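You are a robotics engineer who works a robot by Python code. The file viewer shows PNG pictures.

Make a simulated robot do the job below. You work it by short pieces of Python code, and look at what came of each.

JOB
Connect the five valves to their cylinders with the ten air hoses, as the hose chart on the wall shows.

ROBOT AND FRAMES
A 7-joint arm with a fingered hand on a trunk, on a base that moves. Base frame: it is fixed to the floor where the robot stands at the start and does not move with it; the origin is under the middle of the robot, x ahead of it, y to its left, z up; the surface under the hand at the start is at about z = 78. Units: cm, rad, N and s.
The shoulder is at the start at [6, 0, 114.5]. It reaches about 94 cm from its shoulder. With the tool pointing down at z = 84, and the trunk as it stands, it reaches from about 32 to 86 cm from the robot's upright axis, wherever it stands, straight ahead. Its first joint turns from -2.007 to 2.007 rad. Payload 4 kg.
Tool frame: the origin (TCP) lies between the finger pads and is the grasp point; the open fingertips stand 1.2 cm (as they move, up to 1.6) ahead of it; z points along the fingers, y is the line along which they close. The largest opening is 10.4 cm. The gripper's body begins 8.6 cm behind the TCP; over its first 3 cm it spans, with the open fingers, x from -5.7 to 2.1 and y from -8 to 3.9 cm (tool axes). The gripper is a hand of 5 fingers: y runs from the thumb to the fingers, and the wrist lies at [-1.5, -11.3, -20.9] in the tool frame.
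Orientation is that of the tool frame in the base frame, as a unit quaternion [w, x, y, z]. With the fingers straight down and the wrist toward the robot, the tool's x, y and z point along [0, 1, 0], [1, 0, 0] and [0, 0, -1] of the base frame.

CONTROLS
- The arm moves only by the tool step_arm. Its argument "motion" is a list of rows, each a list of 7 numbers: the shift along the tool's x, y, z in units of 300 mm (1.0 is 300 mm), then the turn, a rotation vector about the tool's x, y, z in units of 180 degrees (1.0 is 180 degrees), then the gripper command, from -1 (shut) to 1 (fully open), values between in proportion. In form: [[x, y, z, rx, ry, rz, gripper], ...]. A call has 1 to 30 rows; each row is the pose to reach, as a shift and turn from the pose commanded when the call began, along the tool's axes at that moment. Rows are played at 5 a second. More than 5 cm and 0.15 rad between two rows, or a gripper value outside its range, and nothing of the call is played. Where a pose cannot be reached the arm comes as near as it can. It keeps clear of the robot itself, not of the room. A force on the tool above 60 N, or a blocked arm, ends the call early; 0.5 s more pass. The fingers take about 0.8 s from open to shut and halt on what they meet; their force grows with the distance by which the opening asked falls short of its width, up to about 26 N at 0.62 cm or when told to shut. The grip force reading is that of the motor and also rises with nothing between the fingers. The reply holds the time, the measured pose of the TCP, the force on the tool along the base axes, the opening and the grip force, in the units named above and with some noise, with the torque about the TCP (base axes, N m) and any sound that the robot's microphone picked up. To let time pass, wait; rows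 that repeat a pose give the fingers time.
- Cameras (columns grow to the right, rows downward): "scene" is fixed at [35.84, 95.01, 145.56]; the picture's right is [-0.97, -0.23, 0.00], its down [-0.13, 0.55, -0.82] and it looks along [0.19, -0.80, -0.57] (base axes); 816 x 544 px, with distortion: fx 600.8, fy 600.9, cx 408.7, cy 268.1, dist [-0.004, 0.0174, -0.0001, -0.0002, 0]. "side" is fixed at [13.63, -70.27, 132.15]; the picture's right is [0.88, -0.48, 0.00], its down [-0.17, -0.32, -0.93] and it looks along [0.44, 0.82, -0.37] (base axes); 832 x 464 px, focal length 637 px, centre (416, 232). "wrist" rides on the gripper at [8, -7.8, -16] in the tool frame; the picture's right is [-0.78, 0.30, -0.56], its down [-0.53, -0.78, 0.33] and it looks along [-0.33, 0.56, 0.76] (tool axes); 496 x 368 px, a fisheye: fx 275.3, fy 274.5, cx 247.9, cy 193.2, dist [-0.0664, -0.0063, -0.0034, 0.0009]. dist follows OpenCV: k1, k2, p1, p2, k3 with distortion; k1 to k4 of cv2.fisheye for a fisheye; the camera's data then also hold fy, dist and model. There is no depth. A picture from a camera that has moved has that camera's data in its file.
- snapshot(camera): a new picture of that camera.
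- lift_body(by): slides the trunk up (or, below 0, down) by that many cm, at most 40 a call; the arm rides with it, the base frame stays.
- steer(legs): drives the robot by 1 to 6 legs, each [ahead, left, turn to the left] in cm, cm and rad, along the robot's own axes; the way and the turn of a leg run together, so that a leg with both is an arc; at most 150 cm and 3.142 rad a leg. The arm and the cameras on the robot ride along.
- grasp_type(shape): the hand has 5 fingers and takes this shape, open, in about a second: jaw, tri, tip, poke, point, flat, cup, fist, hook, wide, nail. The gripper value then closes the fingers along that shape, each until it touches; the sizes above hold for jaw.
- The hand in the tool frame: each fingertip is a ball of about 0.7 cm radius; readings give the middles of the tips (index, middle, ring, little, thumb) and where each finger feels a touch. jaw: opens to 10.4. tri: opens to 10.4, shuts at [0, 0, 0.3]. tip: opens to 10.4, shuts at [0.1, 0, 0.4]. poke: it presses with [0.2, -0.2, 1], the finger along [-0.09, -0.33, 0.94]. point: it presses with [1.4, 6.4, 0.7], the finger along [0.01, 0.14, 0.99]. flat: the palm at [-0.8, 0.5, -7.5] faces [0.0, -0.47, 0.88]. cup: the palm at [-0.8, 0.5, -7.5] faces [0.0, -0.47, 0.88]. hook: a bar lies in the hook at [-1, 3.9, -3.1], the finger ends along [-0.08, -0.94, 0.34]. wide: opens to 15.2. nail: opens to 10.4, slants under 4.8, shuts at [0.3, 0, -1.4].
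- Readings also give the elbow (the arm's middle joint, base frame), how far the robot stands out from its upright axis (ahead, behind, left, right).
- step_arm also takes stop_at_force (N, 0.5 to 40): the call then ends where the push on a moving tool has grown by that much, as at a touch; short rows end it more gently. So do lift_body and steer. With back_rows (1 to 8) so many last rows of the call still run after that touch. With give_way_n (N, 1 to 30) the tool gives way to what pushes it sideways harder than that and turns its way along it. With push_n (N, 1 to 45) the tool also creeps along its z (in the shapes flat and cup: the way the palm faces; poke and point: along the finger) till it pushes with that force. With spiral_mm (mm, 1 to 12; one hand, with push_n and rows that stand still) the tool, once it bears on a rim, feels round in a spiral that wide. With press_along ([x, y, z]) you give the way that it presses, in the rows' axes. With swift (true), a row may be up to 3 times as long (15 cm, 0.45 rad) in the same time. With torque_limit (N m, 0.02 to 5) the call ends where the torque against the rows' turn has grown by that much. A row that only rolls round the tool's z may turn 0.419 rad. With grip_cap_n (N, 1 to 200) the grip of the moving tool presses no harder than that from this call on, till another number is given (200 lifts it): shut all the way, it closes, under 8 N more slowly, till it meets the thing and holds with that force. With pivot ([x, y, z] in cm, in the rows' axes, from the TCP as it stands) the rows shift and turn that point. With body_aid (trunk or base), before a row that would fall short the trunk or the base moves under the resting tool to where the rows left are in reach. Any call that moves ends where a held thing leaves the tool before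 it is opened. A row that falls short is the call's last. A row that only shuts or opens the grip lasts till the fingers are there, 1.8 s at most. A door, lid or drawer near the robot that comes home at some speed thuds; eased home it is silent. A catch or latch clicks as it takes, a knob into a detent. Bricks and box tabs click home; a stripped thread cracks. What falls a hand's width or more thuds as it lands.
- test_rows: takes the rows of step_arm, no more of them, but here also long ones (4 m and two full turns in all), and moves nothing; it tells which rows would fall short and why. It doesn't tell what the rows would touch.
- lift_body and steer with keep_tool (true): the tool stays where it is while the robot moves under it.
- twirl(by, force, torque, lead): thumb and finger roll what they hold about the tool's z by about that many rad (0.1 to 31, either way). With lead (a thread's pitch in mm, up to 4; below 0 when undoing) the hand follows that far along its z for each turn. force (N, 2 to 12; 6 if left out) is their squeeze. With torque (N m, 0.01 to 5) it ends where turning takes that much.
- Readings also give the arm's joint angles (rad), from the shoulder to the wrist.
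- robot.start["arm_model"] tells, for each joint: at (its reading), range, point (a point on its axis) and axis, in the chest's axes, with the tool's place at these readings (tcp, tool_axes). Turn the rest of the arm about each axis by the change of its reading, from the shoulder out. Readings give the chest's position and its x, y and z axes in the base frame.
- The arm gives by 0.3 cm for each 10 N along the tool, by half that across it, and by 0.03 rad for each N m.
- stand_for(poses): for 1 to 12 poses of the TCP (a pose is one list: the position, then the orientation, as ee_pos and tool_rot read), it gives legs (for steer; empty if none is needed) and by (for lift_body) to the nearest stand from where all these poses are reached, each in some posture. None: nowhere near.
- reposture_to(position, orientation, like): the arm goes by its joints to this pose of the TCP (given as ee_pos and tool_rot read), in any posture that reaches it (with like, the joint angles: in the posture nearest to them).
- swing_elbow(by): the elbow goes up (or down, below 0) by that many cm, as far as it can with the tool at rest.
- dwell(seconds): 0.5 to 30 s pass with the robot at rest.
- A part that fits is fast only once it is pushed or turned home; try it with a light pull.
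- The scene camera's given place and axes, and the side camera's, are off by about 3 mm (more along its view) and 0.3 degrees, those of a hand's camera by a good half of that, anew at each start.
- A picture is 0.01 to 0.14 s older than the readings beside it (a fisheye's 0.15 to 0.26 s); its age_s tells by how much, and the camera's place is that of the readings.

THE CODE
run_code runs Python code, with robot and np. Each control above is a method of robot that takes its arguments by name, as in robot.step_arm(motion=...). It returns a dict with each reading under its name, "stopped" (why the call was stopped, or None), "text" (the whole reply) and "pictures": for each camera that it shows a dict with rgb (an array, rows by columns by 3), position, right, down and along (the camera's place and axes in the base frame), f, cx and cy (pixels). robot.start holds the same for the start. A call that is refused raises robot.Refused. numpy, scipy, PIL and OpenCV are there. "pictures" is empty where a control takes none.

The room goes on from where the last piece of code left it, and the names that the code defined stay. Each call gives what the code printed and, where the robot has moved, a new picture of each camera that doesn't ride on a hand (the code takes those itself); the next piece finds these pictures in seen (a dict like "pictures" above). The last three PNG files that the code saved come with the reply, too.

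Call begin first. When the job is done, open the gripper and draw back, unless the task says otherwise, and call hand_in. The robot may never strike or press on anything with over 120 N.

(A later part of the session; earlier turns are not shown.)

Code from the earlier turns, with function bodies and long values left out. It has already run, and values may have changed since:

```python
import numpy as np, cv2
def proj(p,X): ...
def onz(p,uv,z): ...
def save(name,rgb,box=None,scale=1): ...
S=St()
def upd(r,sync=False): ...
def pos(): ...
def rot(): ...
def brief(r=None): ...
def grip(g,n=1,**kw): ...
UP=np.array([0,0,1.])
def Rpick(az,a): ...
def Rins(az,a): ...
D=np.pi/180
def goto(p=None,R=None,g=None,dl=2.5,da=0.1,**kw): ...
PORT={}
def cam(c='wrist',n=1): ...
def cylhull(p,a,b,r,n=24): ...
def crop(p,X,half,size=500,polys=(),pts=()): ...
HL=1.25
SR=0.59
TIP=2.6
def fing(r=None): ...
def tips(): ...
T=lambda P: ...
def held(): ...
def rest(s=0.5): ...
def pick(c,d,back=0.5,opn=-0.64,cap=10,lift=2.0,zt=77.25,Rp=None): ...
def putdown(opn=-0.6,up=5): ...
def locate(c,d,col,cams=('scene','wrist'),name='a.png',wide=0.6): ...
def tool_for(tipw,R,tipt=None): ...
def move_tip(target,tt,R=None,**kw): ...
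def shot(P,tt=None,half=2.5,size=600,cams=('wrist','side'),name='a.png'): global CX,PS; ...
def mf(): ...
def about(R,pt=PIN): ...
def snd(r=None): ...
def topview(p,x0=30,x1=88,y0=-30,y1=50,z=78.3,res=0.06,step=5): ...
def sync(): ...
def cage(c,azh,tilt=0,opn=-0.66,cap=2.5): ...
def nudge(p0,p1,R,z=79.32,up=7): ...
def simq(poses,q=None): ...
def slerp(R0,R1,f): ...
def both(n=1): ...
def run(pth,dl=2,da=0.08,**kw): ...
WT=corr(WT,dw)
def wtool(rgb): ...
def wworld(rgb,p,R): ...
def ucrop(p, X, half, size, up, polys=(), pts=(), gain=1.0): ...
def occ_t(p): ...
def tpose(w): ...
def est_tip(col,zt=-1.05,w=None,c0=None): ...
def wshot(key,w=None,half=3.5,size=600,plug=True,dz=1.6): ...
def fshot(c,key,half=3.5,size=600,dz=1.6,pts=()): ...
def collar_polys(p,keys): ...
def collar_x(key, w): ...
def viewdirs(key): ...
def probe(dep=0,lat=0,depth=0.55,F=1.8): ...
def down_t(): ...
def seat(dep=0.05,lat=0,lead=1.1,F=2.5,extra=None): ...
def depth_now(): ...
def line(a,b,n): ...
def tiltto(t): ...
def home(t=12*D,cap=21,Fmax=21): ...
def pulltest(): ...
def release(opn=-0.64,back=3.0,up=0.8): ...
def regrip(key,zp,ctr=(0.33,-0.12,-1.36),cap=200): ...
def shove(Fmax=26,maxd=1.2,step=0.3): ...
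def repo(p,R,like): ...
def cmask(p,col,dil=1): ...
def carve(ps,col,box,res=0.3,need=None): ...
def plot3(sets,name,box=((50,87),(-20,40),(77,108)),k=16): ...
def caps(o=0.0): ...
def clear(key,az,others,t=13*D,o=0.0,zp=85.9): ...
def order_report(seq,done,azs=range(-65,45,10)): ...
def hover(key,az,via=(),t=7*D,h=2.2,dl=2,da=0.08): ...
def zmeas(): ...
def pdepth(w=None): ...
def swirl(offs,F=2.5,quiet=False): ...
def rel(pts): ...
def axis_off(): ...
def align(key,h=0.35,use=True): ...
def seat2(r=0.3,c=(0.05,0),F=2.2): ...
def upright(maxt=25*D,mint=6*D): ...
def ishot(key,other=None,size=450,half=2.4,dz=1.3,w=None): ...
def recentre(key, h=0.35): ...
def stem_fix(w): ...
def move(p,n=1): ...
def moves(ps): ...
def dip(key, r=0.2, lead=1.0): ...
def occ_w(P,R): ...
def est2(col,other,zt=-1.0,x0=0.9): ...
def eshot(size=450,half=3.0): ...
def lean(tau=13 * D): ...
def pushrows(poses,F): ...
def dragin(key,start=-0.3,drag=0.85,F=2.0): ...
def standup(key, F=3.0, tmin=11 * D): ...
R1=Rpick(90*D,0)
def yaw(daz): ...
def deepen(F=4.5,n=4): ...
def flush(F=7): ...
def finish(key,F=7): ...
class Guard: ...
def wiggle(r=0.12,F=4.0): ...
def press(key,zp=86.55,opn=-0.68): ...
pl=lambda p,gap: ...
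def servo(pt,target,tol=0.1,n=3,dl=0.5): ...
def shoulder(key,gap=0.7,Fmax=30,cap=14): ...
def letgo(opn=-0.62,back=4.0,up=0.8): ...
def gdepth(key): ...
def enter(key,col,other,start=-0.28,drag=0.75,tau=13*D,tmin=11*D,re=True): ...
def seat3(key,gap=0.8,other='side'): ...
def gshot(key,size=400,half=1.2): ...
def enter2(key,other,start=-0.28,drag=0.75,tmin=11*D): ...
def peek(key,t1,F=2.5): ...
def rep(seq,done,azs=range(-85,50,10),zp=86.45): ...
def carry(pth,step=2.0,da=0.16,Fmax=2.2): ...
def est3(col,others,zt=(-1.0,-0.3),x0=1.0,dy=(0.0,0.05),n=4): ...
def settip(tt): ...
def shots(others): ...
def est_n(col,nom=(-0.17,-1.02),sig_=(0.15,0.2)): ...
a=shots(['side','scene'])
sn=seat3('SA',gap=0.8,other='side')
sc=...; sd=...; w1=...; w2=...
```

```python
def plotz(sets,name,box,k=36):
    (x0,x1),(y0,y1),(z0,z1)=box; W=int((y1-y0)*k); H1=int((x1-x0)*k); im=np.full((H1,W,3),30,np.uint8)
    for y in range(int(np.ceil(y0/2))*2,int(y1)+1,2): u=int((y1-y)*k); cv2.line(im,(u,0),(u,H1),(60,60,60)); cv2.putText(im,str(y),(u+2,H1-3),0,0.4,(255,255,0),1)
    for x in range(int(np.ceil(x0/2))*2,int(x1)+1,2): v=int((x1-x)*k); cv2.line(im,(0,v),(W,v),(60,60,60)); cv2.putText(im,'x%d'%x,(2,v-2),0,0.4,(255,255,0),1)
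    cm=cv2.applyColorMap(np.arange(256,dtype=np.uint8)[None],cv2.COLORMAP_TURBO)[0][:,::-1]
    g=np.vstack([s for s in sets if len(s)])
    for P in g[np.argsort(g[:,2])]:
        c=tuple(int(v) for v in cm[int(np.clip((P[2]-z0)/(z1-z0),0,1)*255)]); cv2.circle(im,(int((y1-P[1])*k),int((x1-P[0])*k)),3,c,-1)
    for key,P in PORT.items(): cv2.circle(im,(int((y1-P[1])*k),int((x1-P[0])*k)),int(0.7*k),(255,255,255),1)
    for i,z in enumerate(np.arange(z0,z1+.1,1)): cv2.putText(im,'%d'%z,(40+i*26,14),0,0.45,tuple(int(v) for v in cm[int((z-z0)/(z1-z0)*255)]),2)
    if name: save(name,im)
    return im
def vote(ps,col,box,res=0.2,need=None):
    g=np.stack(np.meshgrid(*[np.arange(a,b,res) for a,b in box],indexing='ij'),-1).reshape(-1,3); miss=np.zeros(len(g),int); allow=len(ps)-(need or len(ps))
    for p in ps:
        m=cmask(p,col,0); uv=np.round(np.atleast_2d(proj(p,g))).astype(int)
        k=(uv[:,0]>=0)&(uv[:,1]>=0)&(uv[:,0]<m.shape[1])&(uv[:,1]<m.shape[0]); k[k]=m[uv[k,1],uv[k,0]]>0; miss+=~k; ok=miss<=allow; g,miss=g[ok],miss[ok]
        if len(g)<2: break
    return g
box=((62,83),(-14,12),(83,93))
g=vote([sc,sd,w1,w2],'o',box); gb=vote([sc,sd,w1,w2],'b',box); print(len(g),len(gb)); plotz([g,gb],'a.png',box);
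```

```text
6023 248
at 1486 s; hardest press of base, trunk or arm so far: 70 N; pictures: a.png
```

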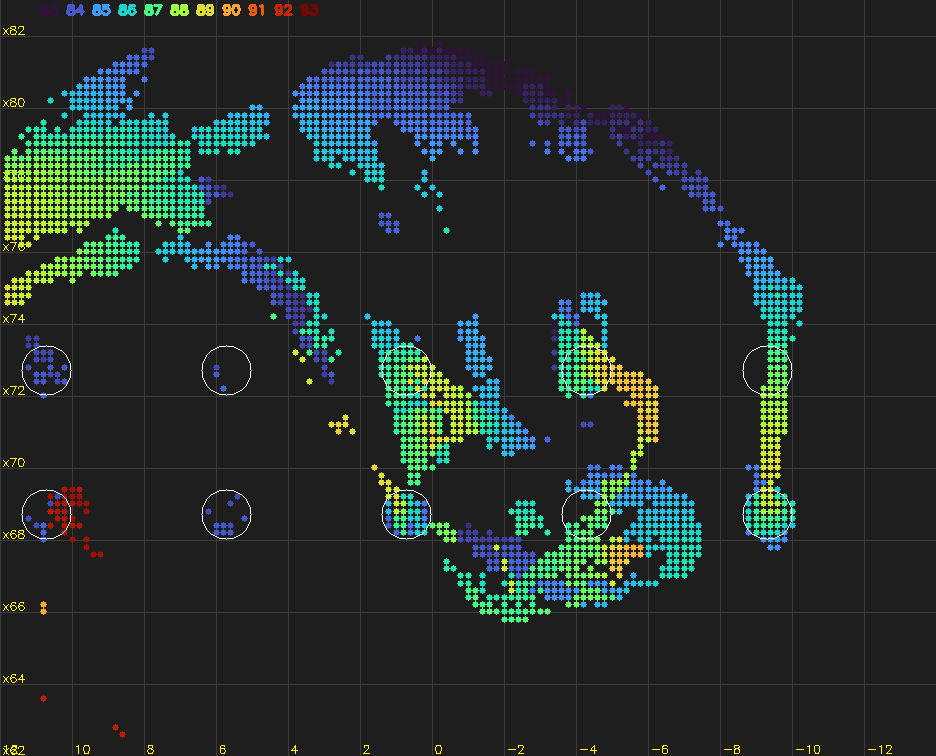

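```python
repo([56,-4,108],Rpick(90*D,0),[0.2,0.22,0.03,1.95,0.06,0.33,-0.09])
upd(robot.grasp_type(shape='tip')); S.g=1; grip(-1,3,grip_cap_n=5)
def comb(pts,R,ztop=95,F=3):
    # pts: places of the middle between the two closed fingertips (tip shape)
    o=R@np.array([0.05,-0.1,0.3]); pts=[np.array(p,float)-o for p in pts]
    if not run([(np.r_[S.p[:2],max(S.p[2],ztop)],S.R),(np.r_[pts[0][:2],ztop],R)]): return False
    sync(); goto(pts[0],dl=0.5,stop_at_force=F)
    for p in pts[1:]:
        if not goto(p,dl=0.5,stop_at_force=F): break
    rest(1.0); print('combed',brief(),mf()); b=pts[-2]-pts[-1]; b[2]=0; goto(S.p+0.8*b/np.linalg.norm(b),dl=0.5); goto(np.r_[S.p[:2],ztop],dl=1.5); return True
comb([(73.3,-7.6,86.6),(73.3,-13.0,86.4)],R1)
comb([(68.9,-2.9,87.4),(68.5,-6.9,87.3)],R1)
def survey(box=((62,83),(-16,12),(83,93)),y=-4,name='a.png'):
    Rv=Rins(0,35*D); run([(np.r_[S.p[:2],103],S.R),(np.array([60,y,105.]),Rins(45*D,60*D)),(np.array([62,y+2,104.]),Rv)]); rest(); w2=cam(n=2)
    run([(np.array([59,y+1,96.]),Rins(0,18*D))]); rest(); w1=cam(n=2); sc=cam('scene',3); sd=cam('side',3)
    S.views=[sc,sd,w1,w2]; im=plotz([vote(S.views,'o',box),vote(S.views,'b',box)],None,box,k=30); h=im.shape[0]
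    save(name,np.hstack([im,ucrop(w2,[71,y,85],11,h,UP)[0]]))
survey()
```

```text
reposture t1490.8 p[56.0, -4.0, 107.98] F[-0.2, 0.2, 0.4] M[-0.03, -0.05, -0.01] w1.95 gf0.0  [0.309, 0.197, 0.188, 1.775, 0.089, 0.536, -0.195] [12.58, -2.31, 142.69]
combed t1509.1 p[73.37, -13.11, 86.74] F[0.9, 0.0, -0.4] M[0.0, 0.01, 0.0] w0.00 gf5.3  [0.05, 0.59, 0.24]
combed t1521.6 p[68.6, -7.05, 87.72] F[0.7, -0.2, -0.2] M[0.0, -0.01, 0.02] w0.00 gf5.2  [0.16, 0.48, 0.24]
at 1538 s; hardest press of base, trunk or arm so far: 70 N; pictures: scene, side, a.png
```

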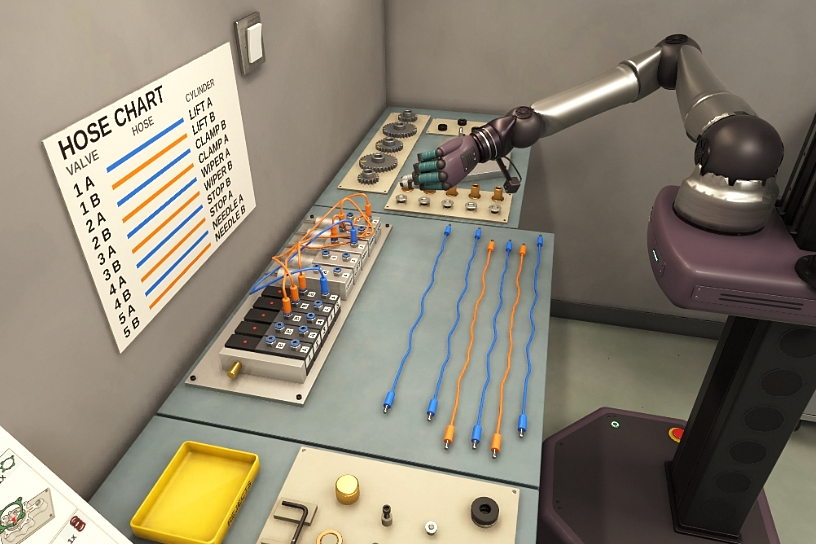

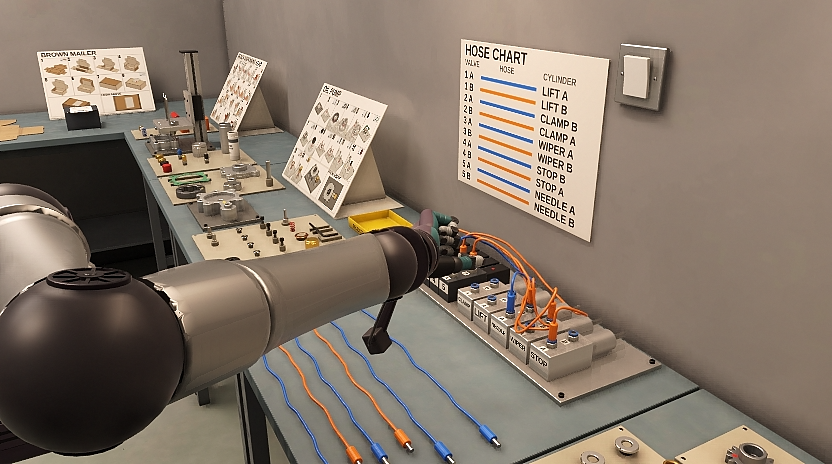

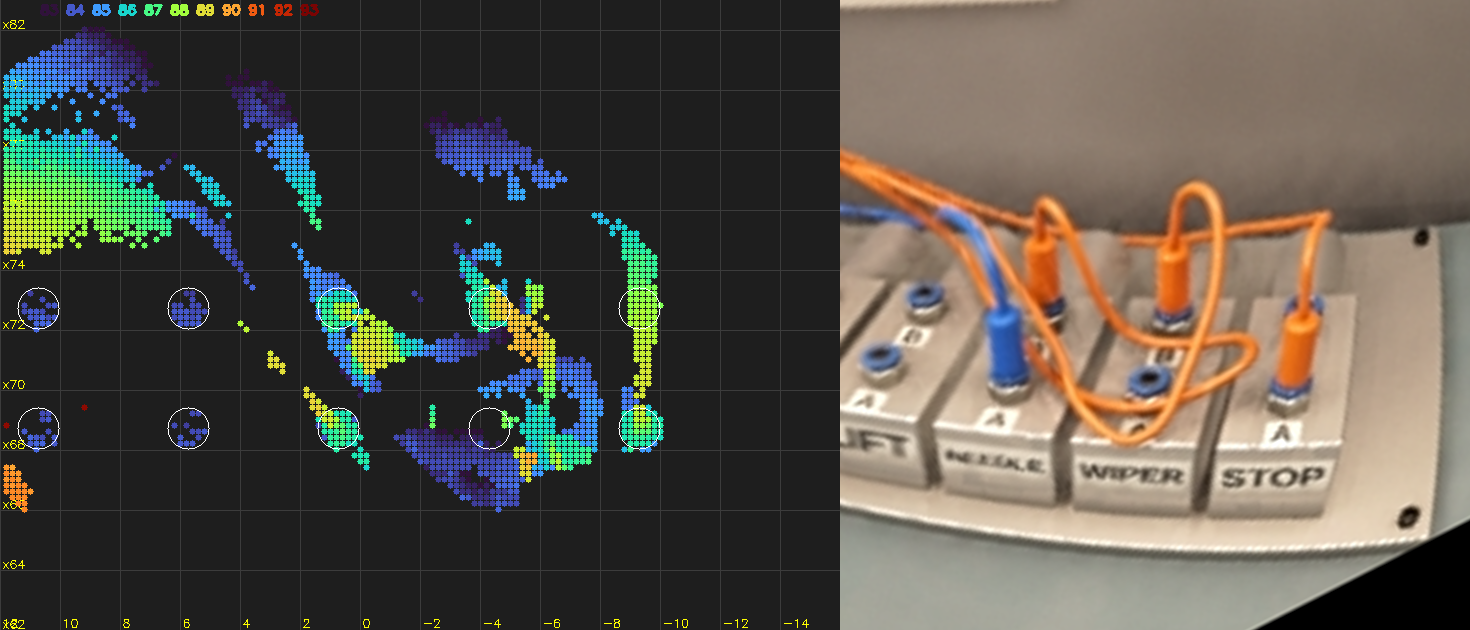

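```python
def elbow_up(lim=1.15):
    for i in range(3):
        if S.r['joint angles'][1]<lim and abs(S.r['joint angles'][2])<0.7: break
        e=S.r['elbow'][2]; upd(robot.swing_elbow(by=15)); sync()
        if S.r['elbow'][2]<e+2: break
    print('elbow',S.r['elbow'],S.r['joint angles'])
print(S.r['joint angles']); elbow_up()
run([(np.array([58,-5,103.]),Rins(40*D,55*D)),(np.array([62,-10,100.]),R1)]); elbow_up()
comb([(75.0,-11.4,86.6),(75.3,-7,86.4),(76.0,-1.5,86.2)],R1)
goto([62,-8,103]); rest()
save('a.png',np.hstack([crop(cam('scene',2),[72,-6,86],9,500),ucrop(cam(n=2),[72,-6,86],9,500,[1,0,0])[0]]))
```

```text
[1.398, 1.452, 1.365, 2.042, -0.314, 0.042, -2.632]
elbow [11.69, -34.06, 112.76] [1.396, 1.431, 1.361, 2.044, -0.028, 0.04, -2.902]
elbow [21.06, -6.38, 138.86] [0.412, 0.483, 0.206, 1.641, 0.161, 0.403, -0.389]
combed t1562.0 p[76.0, -1.63, 86.8] F[-0.8, -0.4, 0.2] M[-0.04, 0.01, 0.05] w0.00 gf4.3  [-0.26, 0.05, 0.17]
at 1568 s; hardest press of base, trunk or arm so far: 70 N; pictures: scene, side, a.png
```

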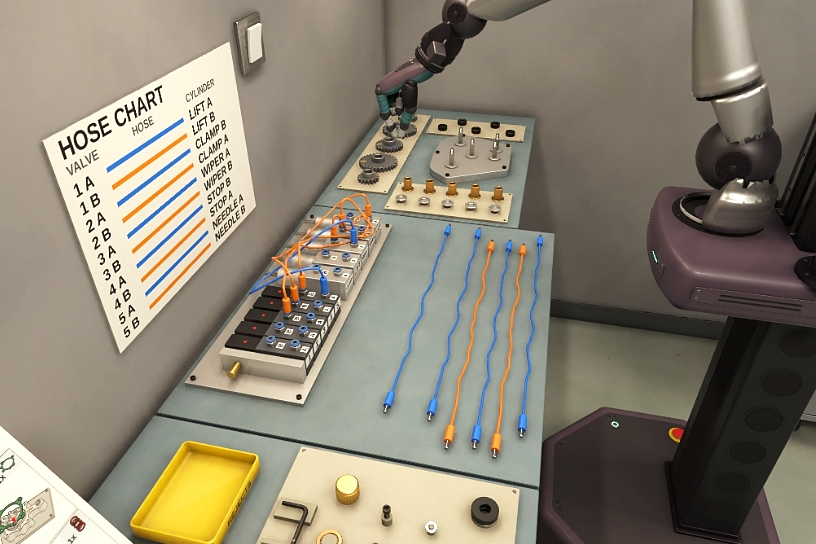

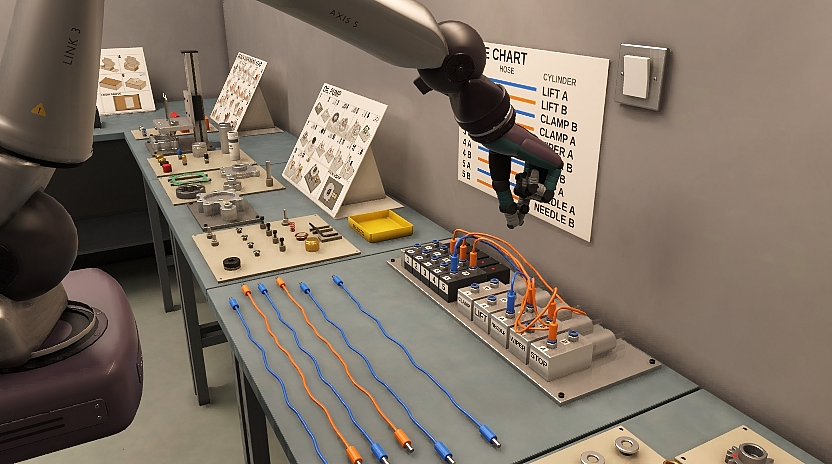

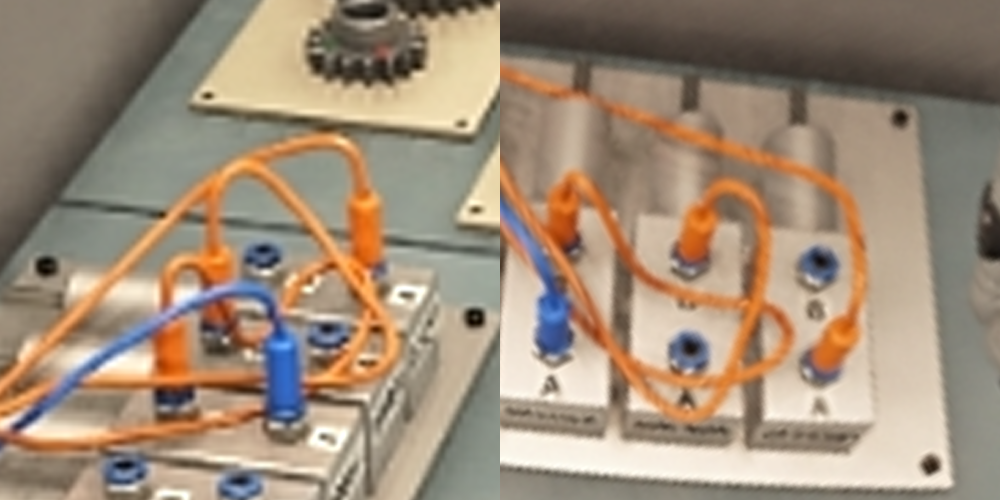

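```python
upd(robot.grasp_type(shape='nail')); S.g=1; grip(-0.66,3)
R3=Rpick(-90*D,0)
pre=[(np.array([54,-12,96.]),Rpick(60*D,0)),(np.array([51,-13,94.]),Rpick(-10*D,0)),(np.array([51,-15,91.]),Rpick(-60*D,0)),(np.array([53,-16,85.]),R3)]
ok=run(pre); elbow_up()
c,d=locate(np.array([53.05,-16.5,78.5]),np.array([0,-1.,0]),'b',cams=('scene','wrist'),name=None)
ok=pick(c,d,back=0.65,opn=-0.66); print(ok,S.r['joint angles'])
Rt=Rins(15*D,17*D)
if ok and S.r['gripper_force']>8:
    ok=run([(np.array([53,-15,87.]),R3),(np.array([55,-13,94.]),slerp(R3,Rt,0.4)),(np.array([61,-13,97.]),slerp(R3,Rt,0.8)),(np.array([70,-13,97.]),Rt),(np.array([74,-10.6,95.]),Rt)],dl=1.5); rest(); print(ok,brief(),mf(),fing(),S.r['joint angles'])
    est_n('b'); save('a.png',shots(['scene']))
save('b.png',crop(cam('scene',2),[68,0,86],18,600))
```

```text
elbow [36.95, -2.5, 124.46] [0.075, 1.08, -0.328, 1.096, 0.091, 1.618, 2.789]
plug [ 52.882 -16.465  78.571] [-0.033 -0.999 -0.024] az -92 q 0.12
down t1588.2 p[53.22, -15.53, 77.22] F[-1.0, 0.0, 2.5] M[-0.02, 0.04, 0.02] w1.86 gf0.0  tips [0.35, 1.55, -1.32] [0.16, -1.69, -1.57] touch [[0.54, 1.69, -0.71], None, None, None, None]
shut t1589.5 p[53.18, -15.53, 77.2] F[-1.6, 0.0, 2.7] M[-0.02, 0.06, 0.01] w0.94 gf4.8  tips [0.24, 0.95, -1.29] [0.28, -1.29, -1.61] touch [[0.51, 1.03, -1.06], None, None, None, [0.28, -0.62, -1.41]]
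up t1591.7 p[53.02, -15.46, 79.14] F[0.3, 0.1, -0.8] M[-0.02, 0.01, 0.01] w0.65 gf9.1  tips [0.26, 0.94, -1.27] [0.28, -1.13, -1.6] touch [[0.3, 0.48, -1.33], None, None, None, [0.2, -0.55, -1.41]]
True [0.094, 1.192, -0.295, 1.063, 0.12, 1.536, 2.836]
True t1600.8 p[74.19, -10.74, 95.35] F[0.5, -0.2, 0.1] M[0.0, 0.02, -0.01] w0.62 gf10.5  [0.08, 0.0, -0.36] tips [0.38, 0.89, -1.44] [0.4, -1.17, -1.55] touch [[0.38, 0.34, -1.23], None, None, None, [0.4, -0.67, -1.27]] [0.536, 1.087, 0.108, 1.154, 1.405, 1.246, 2.695]
tip_t [ 3.5   -0.113 -1.017] d_t [1.    0.011 0.004] q 0.14
stem fix 0.13 (score 144) tip_t [ 3.5   -0.258 -0.941]
est_n tip [ 3.5   -0.258 -0.94 ] miss 0.12
at 1601 s; hardest press of base, trunk or arm so far: 70 N; pictures: scene, side, a.png, b.png
```

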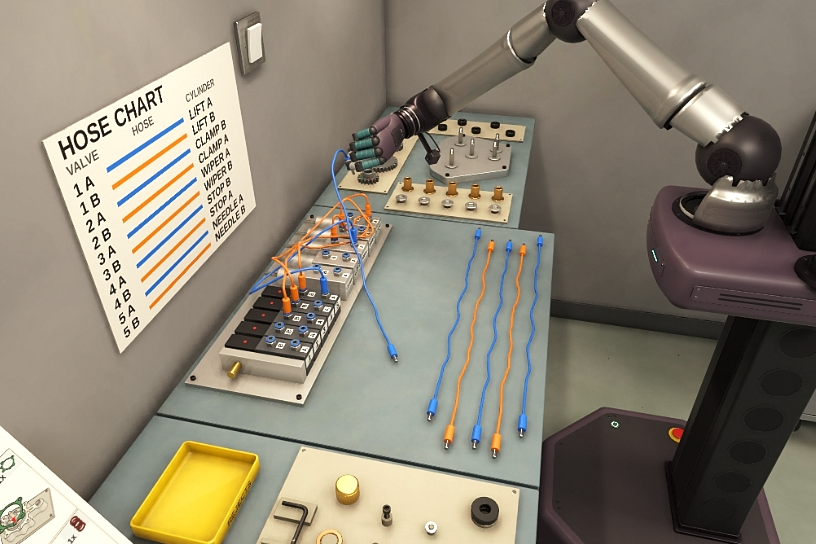

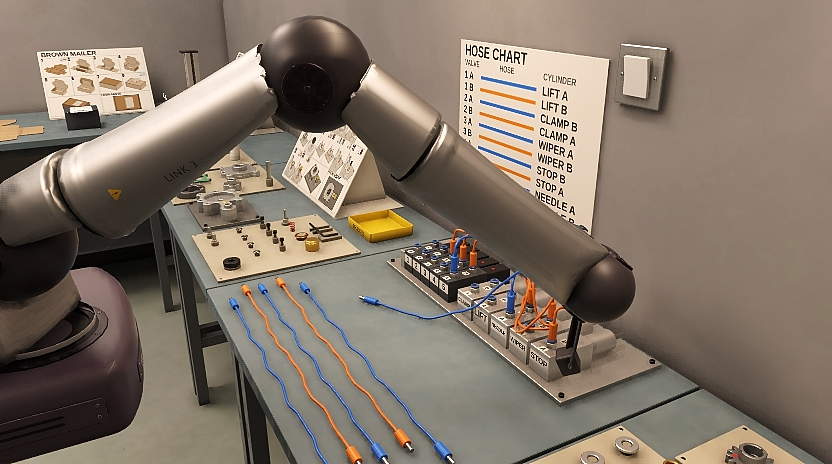

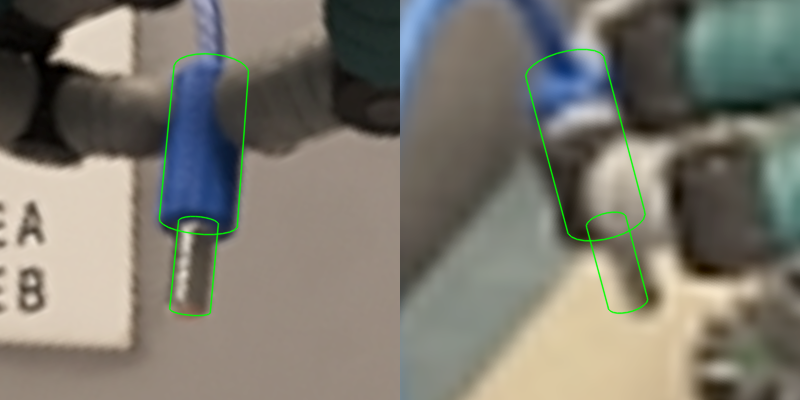

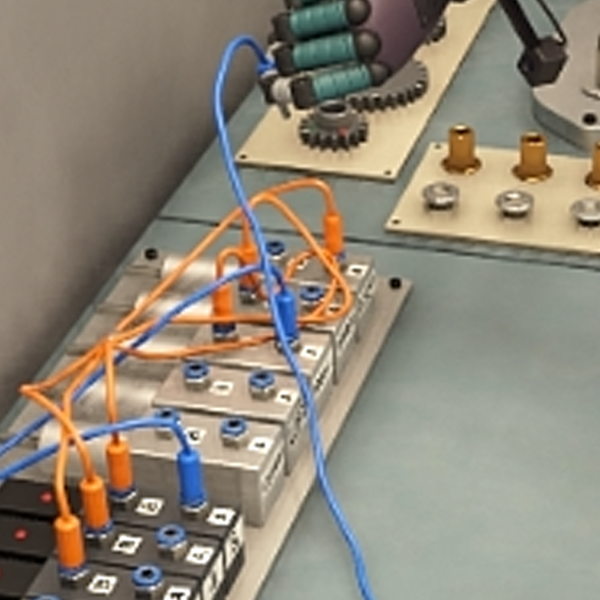

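```python
def alongray(s):
    r=S.tt-WT['position']; settip(S.tt+s*r/np.linalg.norm(r)); print('tip',S.tt)
def tipto(target,dl=0.6,F=3.5):
    w=cam(); p,R=tpose(w); v=np.array(target,float)-(p+R@S.tt); ok=goto(S.p+v,dl=dl,stop_at_force=F); rest(); print('tip at',pos()+rot()@S.tt,mf(),S.r['width']); return ok
alongray(-0.12); lean(14*D)
P=PORT['SB']; tipto(P+[0,-1.3,5.5]); ims=[wshot('SB',half=5,size=400,dz=2.5)]; tipto(P+[0,-1.3,1.0]); ims.append(wshot('SB',half=5,size=400,dz=2.5)); tipto(P+[-0.2,0,1.0]); 
est_n('b',nom=(-0.3,-1.05)); ims.append(wshot('SB',S.w,half=5,size=400,dz=2.5)); save('a.png',np.hstack(ims)); print(fing(),S.r['joint angles'])
```

```text
tip [ 3.531 -0.31  -1.044]
t 15.4 lean [-0.228 -0.068 -0.971] camera low at home 79.9
tip at [ 72.78  -10.452  89.454] [-0.24, 0.03, 0.03] 0.62
tip at [ 72.82  -10.412  85.064] [0.11, 0.14, -0.28] 0.62
tip at [72.44  -9.402 85.174] [-0.1, -0.63, 0.18] 0.62
tip_t [ 3.529  0.055 -1.046] d_t [0.996 0.08  0.036] q 0.14
stem fix 0.17 (score 144) tip_t [ 3.538 -0.131 -0.943]
est_n tip [ 3.592 -0.223 -1.121] miss 0.10
tips [0.38, 0.89, -1.44] [0.4, -1.17, -1.55] touch [[0.32, 0.47, -1.23], None, None, None, [0.38, -0.81, -1.41]] [0.536, 1.234, 0.157, 1.14, 1.449, 1.215, 2.56]
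at 1609 s; hardest press of base, trunk or arm so far: 70 N; pictures: scene, side, a.png
```

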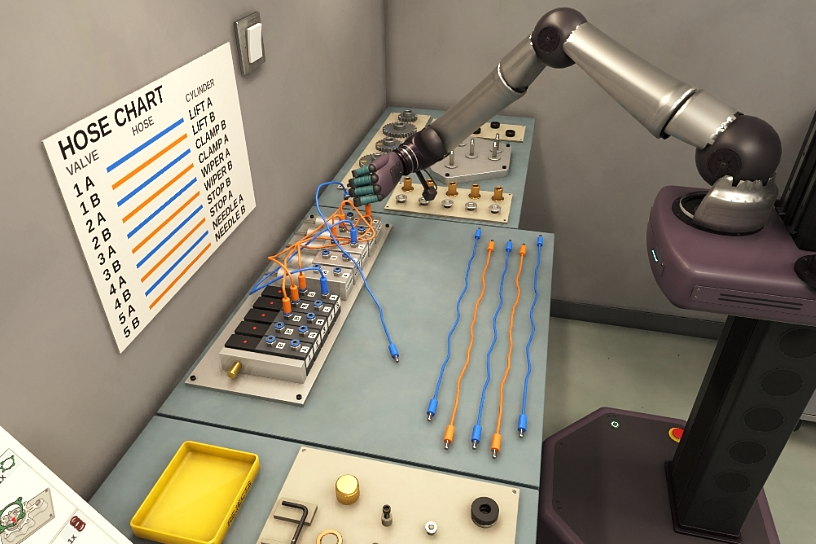

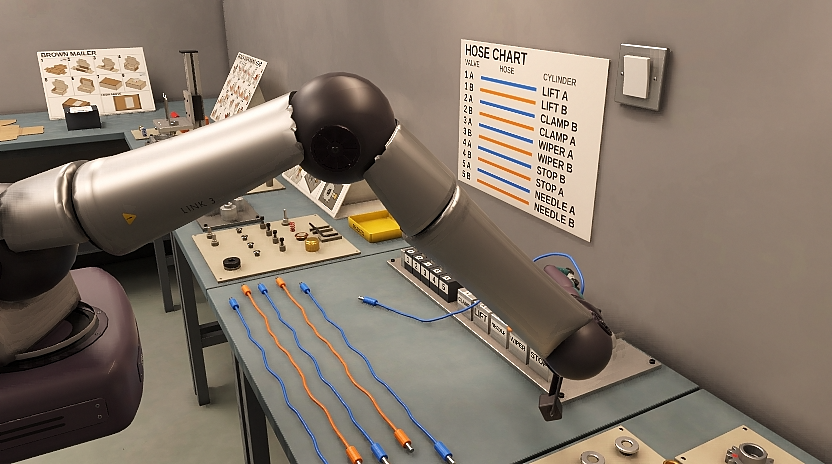

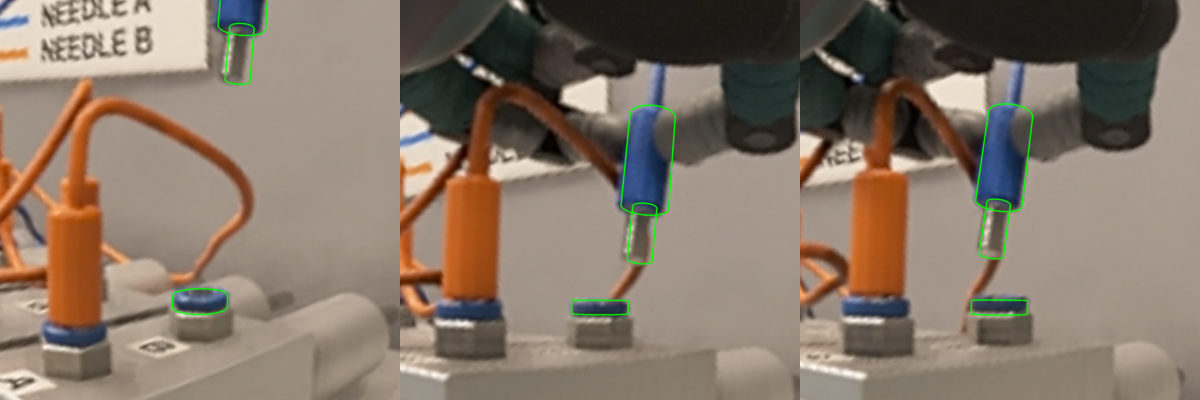

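```python
dp=enter2('SB','scene',tmin=13*D)
```

```text
dragged: depth 0.18 [-0.72, -1.09, 1.67]
stood up by [-1.273 -0.288] depth 0.41 [1.07, -0.38, 3.38]
off axis [ 0.035 -0.017]
wiggled [0.96, -0.26, 3.89] z 86.96
depth 0.52 tips [0.29, 0.88, -1.45] [0.27, -1.13, -1.49] touch [[0.18, 0.39, -1.16], None, None, None, [0.33, -0.6, -1.3]] [0.555, 1.278, 0.182, 1.131, 1.454, 1.223, 2.498]
at 1630 s; hardest press of base, trunk or arm so far: 70 N; pictures: scene, side, a.png
```

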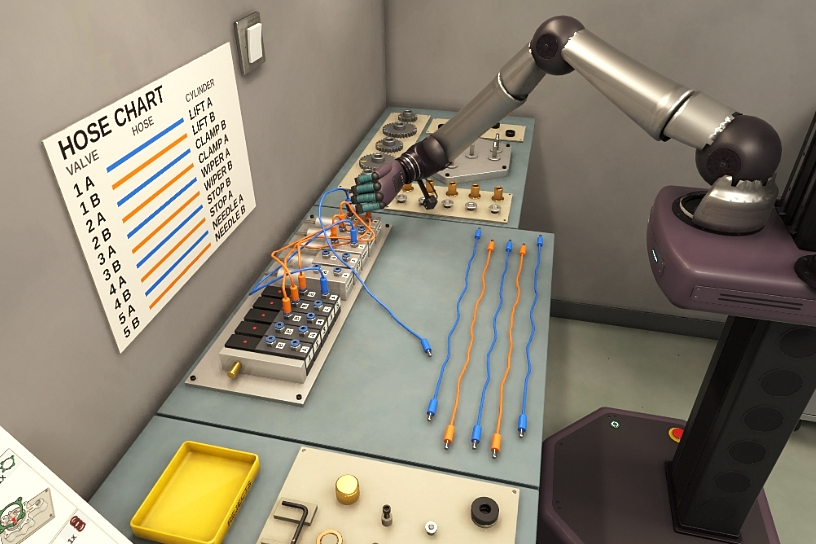

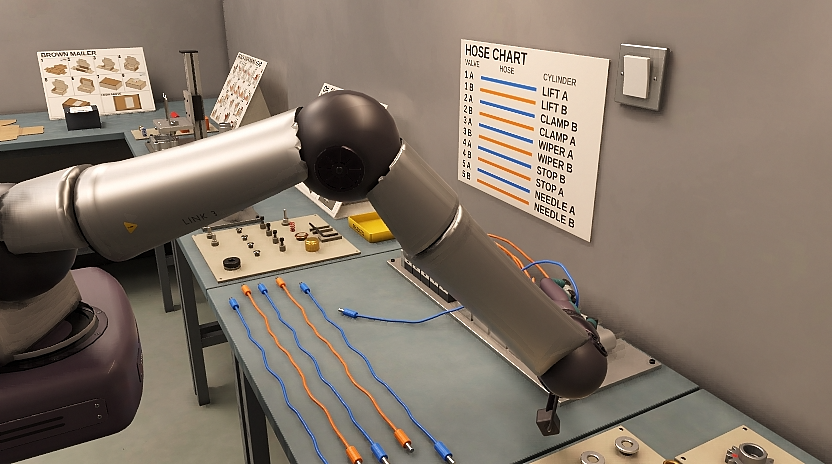

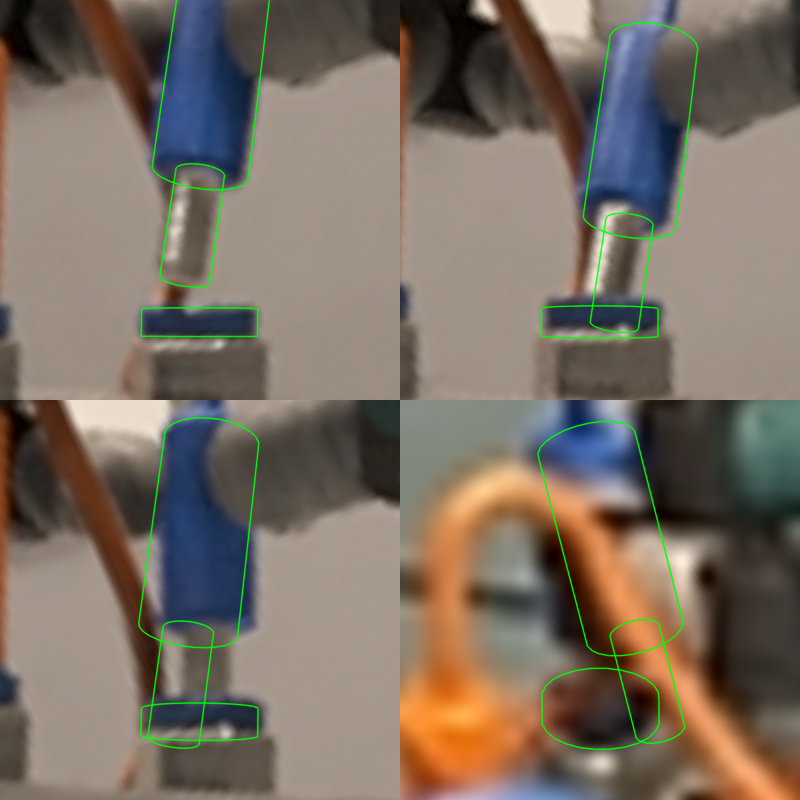

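```python
def seat3(key,gap=0.8,other='side',back=4.0,up=0.8,opn=-0.68):
    move(S.p+[0,0,0.15]); grip(opn,3); rest(); sync()
    sn=shoulder(key,gap); print('SNAP' if sn else 'no snap')
    ims=[S.rg,wshot(key,plug=False,half=3,size=400,dz=2.0)]
    if sn:
        S.z=letgo(opn=opn+0.03,back=back,up=up); ims=[S.rg,wshot(key,plug=False,half=3,size=400,dz=2.0)]; DONE.append(key)
    save('a.png',np.hstack(ims+[fshot(other,key,3,400)])); return sn
DONE=['5B','NB','NA','5A','4B','3B','WB','SA']
sn=seat3('SB',gap=0.85,other='scene',back=1.8,up=1.0)
```

```text
left [ 0.098 -0.062 -0.043]
t1637.2 p[74.15, -8.77, 88.34] F[-0.1, 0.3, -0.1] M[0.0, 0.03, -0.03] w0.01 gf6.1  [0.34, -0.2, 1.54] tips [0.4, 0.4, -1.35] [0.25, -0.92, -1.59] touch [[0.98, 0.34, -1.21], None, None, None, None]
 push 0.18 [-0.3, -0.17, 0.62] [] w 0.01
 push 0.20 [-0.65, 0.08, 4.21] [] w 0.01
 push 0.30 [-0.61, -0.45, 8.9] [] w 0.01
 push 0.34 [-0.82, -0.69, 11.68] [] w 0.01
 push 0.41 [-0.3, -0.06, 14.67] [] w 0.01
 push 0.62 [-1.14, -0.52, 18.02] [] w 0.01
 push 0.98 [-1.61, -0.75, 13.94] ['heard: snap'] w 0.01
tips [0.49, 0.39, -1.38] [0.2, -0.84, -1.48] touch [[0.89, 0.29, -1.28], None, None, None, [0.81, -0.74, -1.26]]
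SNAP
released t1651.4 p[72.39, -8.99, 88.64] F[-0.3, 0.3, -1.0] M[0.0, 0.01, -0.01] w1.77 gf0.0
at 1651 s; hardest press of base, trunk or arm so far: 70 N; pictures: scene, side, a.png
```

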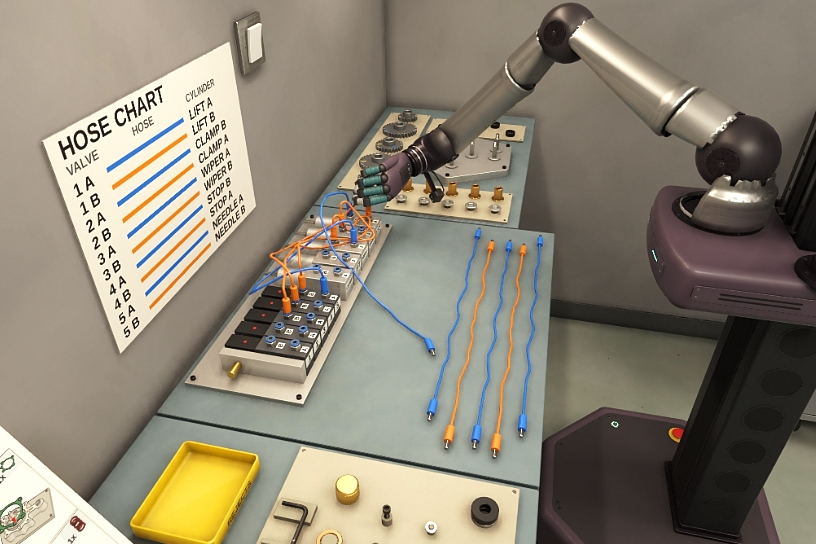

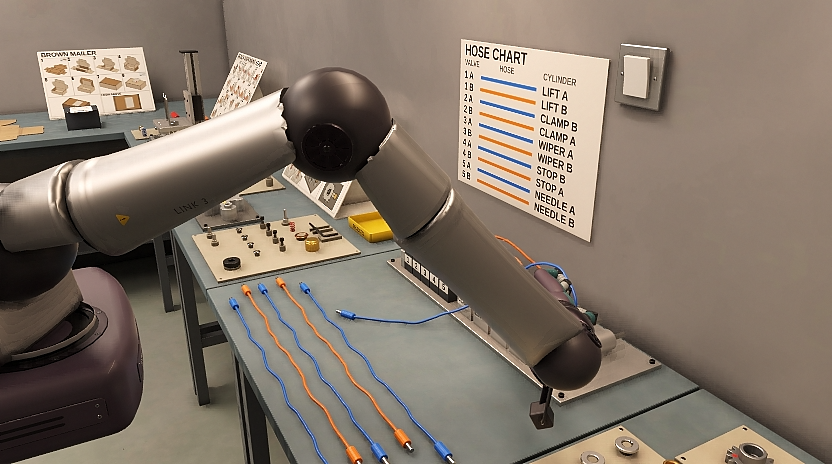

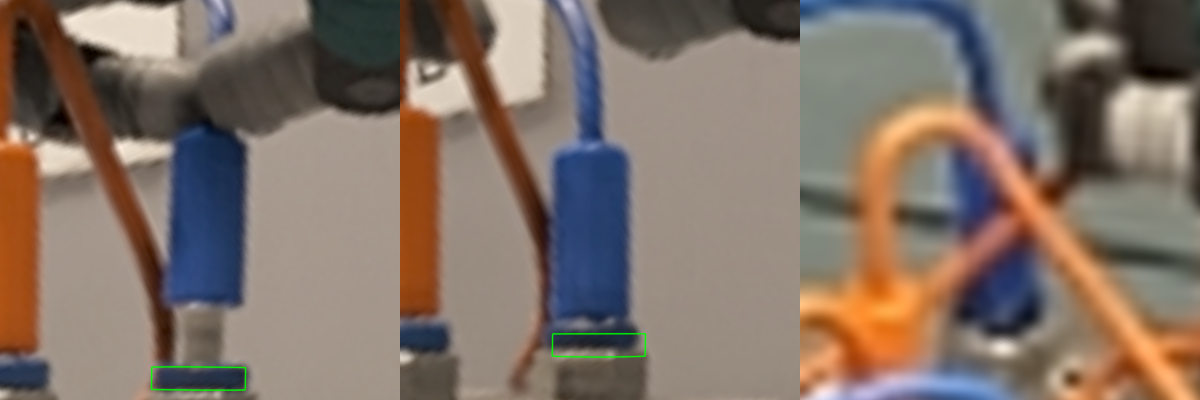

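```python
goto(S.p+[-0.5,-0.3,4],dl=0.7,stop_at_force=4); goto(S.p+[-5,-2,5]); run([(np.array([54,-6,108.]),S.R)])
repo([52,8,106],Rpick(90*D,0),[-0.1,0.22,0.03,1.95,0.06,0.33,0.1])
run([(np.array([49,19,90.]),R1)]); rest()
sd=cam('side',2); X=onz(sd,(347,314),78.5); print(X)
c,d=locate(np.array(X),np.array([-0.5,0.85,0]),'b',cams=('scene','wrist'),wide=1.2)
save('b.png',topview(cam('side',3),35,70,0,42,res=0.05))
```

```text
reposture t1661.3 p[51.98, 8.12, 105.85] F[0.6, 0.1, -0.9] M[0.01, -0.01, 0.01] w1.77 gf0.0  [-0.302, 0.117, -0.124, 1.927, -0.211, 0.473, 0.344] [9.93, 1.03, 142.76]
[49.407 21.077 78.5  ]
plug [49.498 20.882 78.519] [-0.494  0.869  0.005] az 120 q 0.15
at 1664 s; hardest press of base, trunk or arm so far: 70 N; pictures: scene, side, a.png, b.png
```

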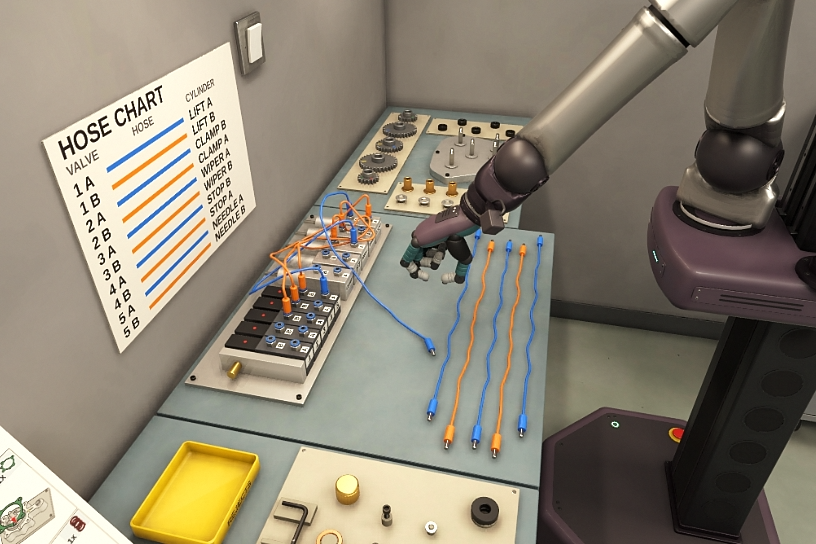

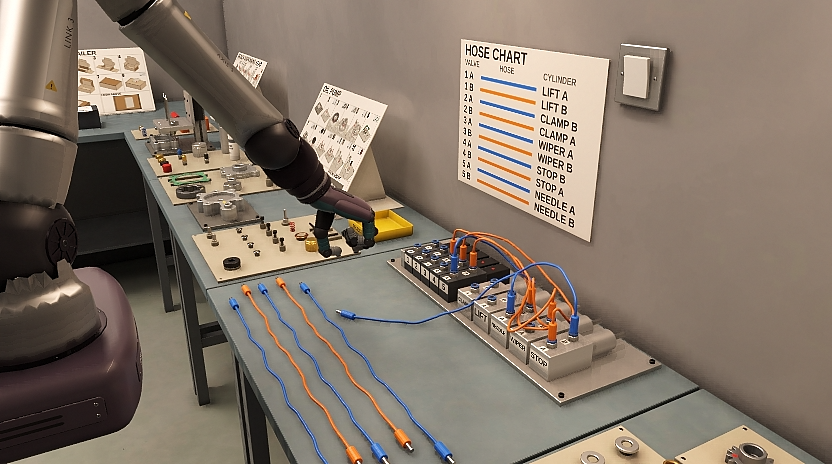

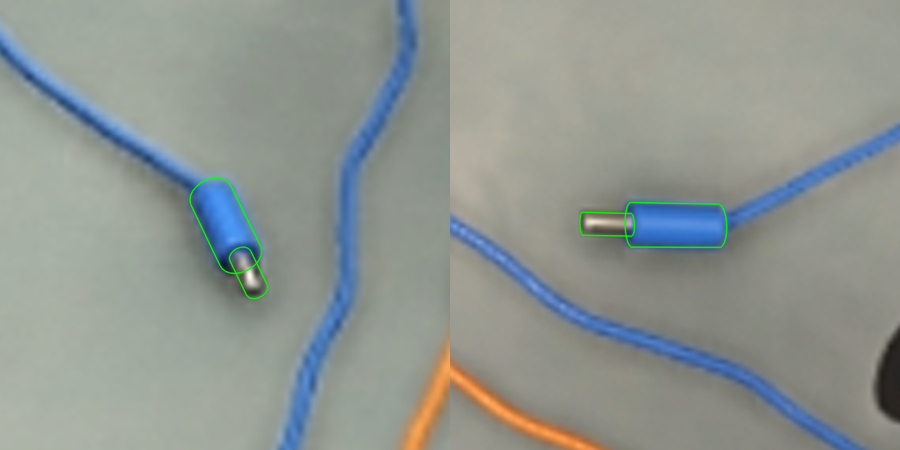

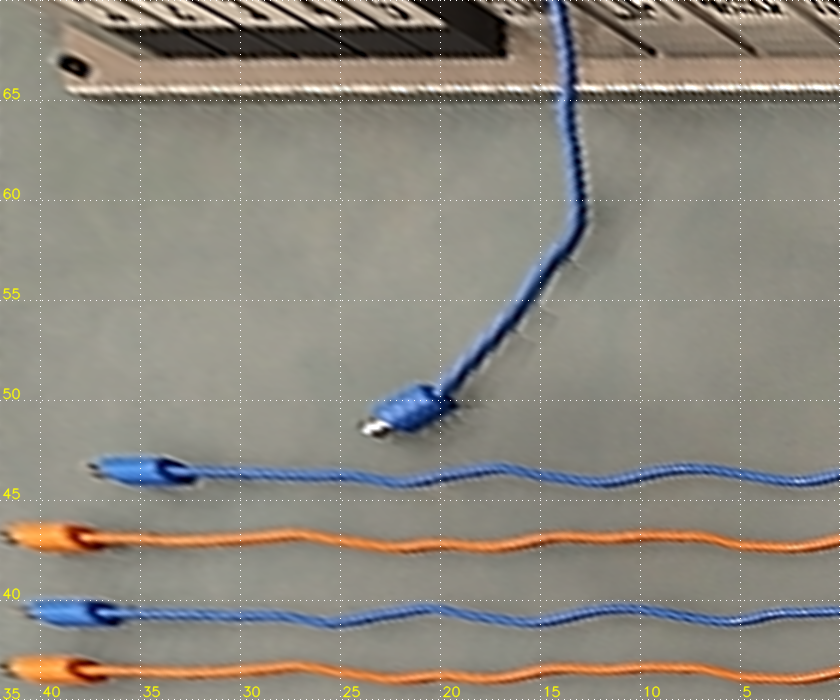

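```python
def shape(s):
    if S.r['shape']!=s: upd(robot.grasp_type(shape=s)); S.g=1
    grip(-1,3,grip_cap_n=5) if s=='tip' else grip(-0.66,3)
def shift(c,d,azn,dist,z0=79.4,zh=86):
    # slides a lying plug by dist along azimuth azn with the two closed fingertips side by side along it
    shape('tip'); n=np.array([np.cos(azn),np.sin(azn),0]); Rn=Rpick(azn,0); p0=c-1.6*n+0.1*Rn[:,1]-0.0*d
    if not run([(np.r_[p0[:2],zh],Rn)]): return False
    sync(); goto(np.r_[p0[:2],81],dl=1); rest(); v=p0-pos(); goto(np.r_[S.p[:2]+v[:2],S.p[2]+z0-pos()[2]],dl=0.3,stop_at_force=2.5); print(brief())
    goto(S.p+n*(dist+0.35),dl=0.4,stop_at_force=4); rest(); print(brief()); goto(S.p-0.5*n+[0,0,0.3]); goto(np.r_[S.p[:2],zh],dl=1.5); return True
shift(c,d,30*D,3.0)
c=c+3*np.array([np.cos(30*D),np.sin(30*D),0]); shape('nail'); run([(np.r_[c[:2],86],Rpick(115*D,0))]); elbow_up()
c,d=locate(c,d,'b',cams=('side','wrist'),wide=1.2)
```

```text
t1677.4 p[48.33, 20.02, 79.41] F[-0.7, -0.6, 0.0] M[-0.01, -0.02, -0.01] w0.00 gf5.0 
t1680.4 p[51.24, 21.77, 79.36] F[0.3, 0.8, -0.1] M[0.02, 0.0, -0.02] w0.00 gf5.1 
elbow [23.43, 11.02, 136.22] [-0.567, 0.642, -0.18, 1.934, -0.902, -0.119, 0.951]
plug [52.06  22.82  78.518] [-0.49   0.872 -0.011] az 119 q 0.10
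at 1690 s; hardest press of base, trunk or arm so far: 70 N; pictures: scene, side, a.png
```

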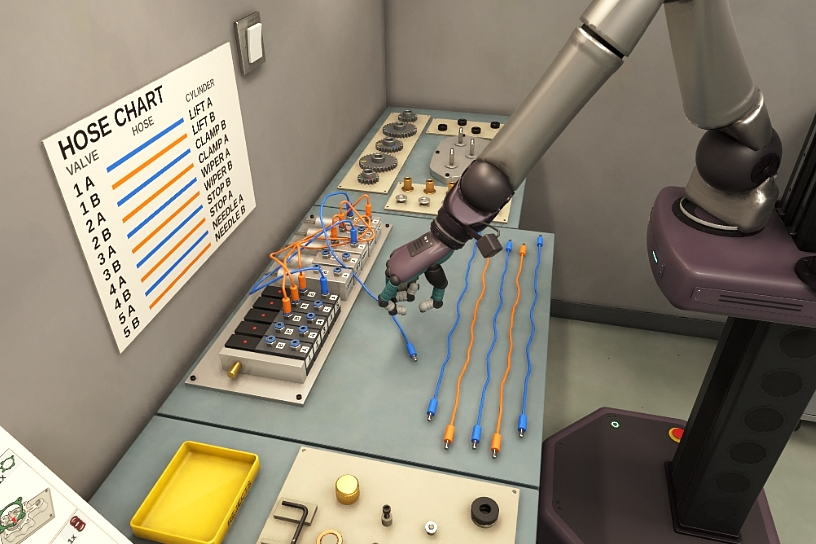

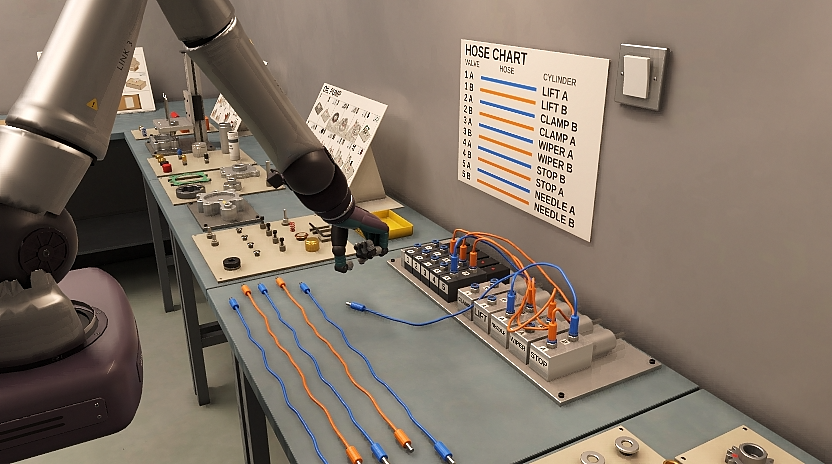

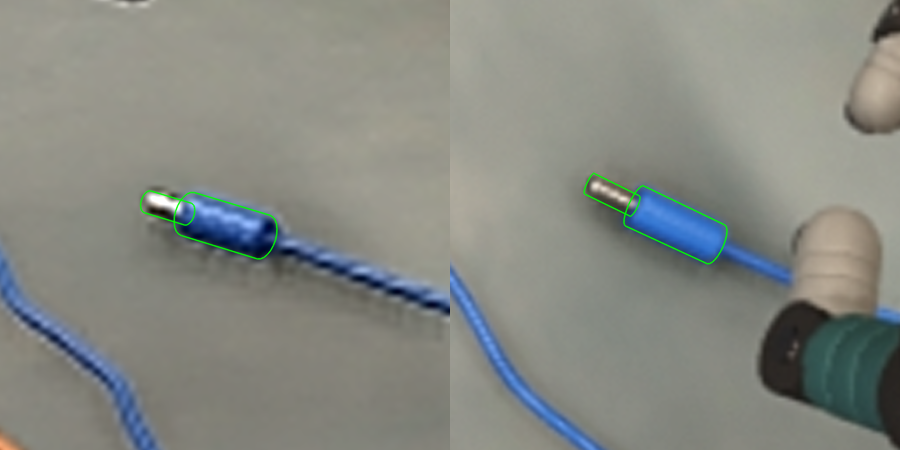

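```python
ok=pick(c,d,back=0.62,opn=-0.66); print(ok,S.r['joint angles'])
if ok and S.r['gripper_force']>8:
    ok=run([(np.array([54,20,88.]),Rpick(110*D,0)),(np.array([58,18,99.]),Rins(80*D,60*D)),(np.array([64,18,106.]),Rins(45*D,25*D))]) and carry([([72,20,106],Rins(0*D,17*D)),([79,22,102],Rins(-30*D,17*D))])
save('b.png',crop(cam('scene',2),[74,10,92],22,600))
```

```text
!! follow ended: ep 0.54 er 0.006 t1695.6 p[52.57, 21.96, 77.44] F[-0.3, 0.9, 2.2] M[0.02, 0.01, 0.03] w1.69 gf0.0 STOP stopped in row 8: the force on the tool changed by as much as was asked; the commanded pose now lies on the row's line, as far along as the tool got
down t1695.6 p[52.57, 21.96, 77.44] F[-0.3, 0.9, 2.2] M[0.02, 0.01, 0.03] w1.69 gf0.0 STOP stopped in row 8: the force on the tool changed by as much as was asked; the commanded pose now lies on the row's line, as far along as the tool got tips [0.23, 1.57, -1.29] [0.12, -1.71, -1.45] touch [[0.57, 1.12, -0.55], None, None, None, None]
shut t1697.0 p[52.68, 21.91, 77.34] F[0.3, -0.4, 1.4] M[0.02, 0.05, -0.02] w0.66 gf4.8  tips [0.35, 0.96, -1.38] [0.3, -1.27, -1.51] touch [[0.35, 0.61, -1.23], None, None, None, [0.34, -0.66, -1.35]]
up t1699.3 p[52.62, 21.92, 79.14] F[-0.5, 0.0, -0.1] M[0.01, 0.0, 0.03] w0.57 gf10.6  tips [0.4, 0.92, -1.38] [0.3, -1.27, -1.51] touch [[0.33, 0.32, -1.36], None, None, None, [0.27, -0.72, -1.4]]
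True [-0.628, 0.846, -0.302, 1.89, -0.801, -0.328, 0.843]
carried t1721.6 p[78.91, 22.22, 102.0] F[0.4, -0.5, 0.1] M[0.05, -0.02, -0.03] w0.58 gf10.4  [-0.04, 0.38, -0.16] tips [0.51, 0.83, -1.49] [0.44, -1.34, -1.57] touch [[0.4, 0.46, -1.23], None, None, None, [0.39, -0.74, -1.28]] [-0.539, 0.878, -0.204, 1.349, 0.546, -0.422, -1.676]
at 1722 s; hardest press of base, trunk or arm so far: 70 N; pictures: scene, side, b.png
```

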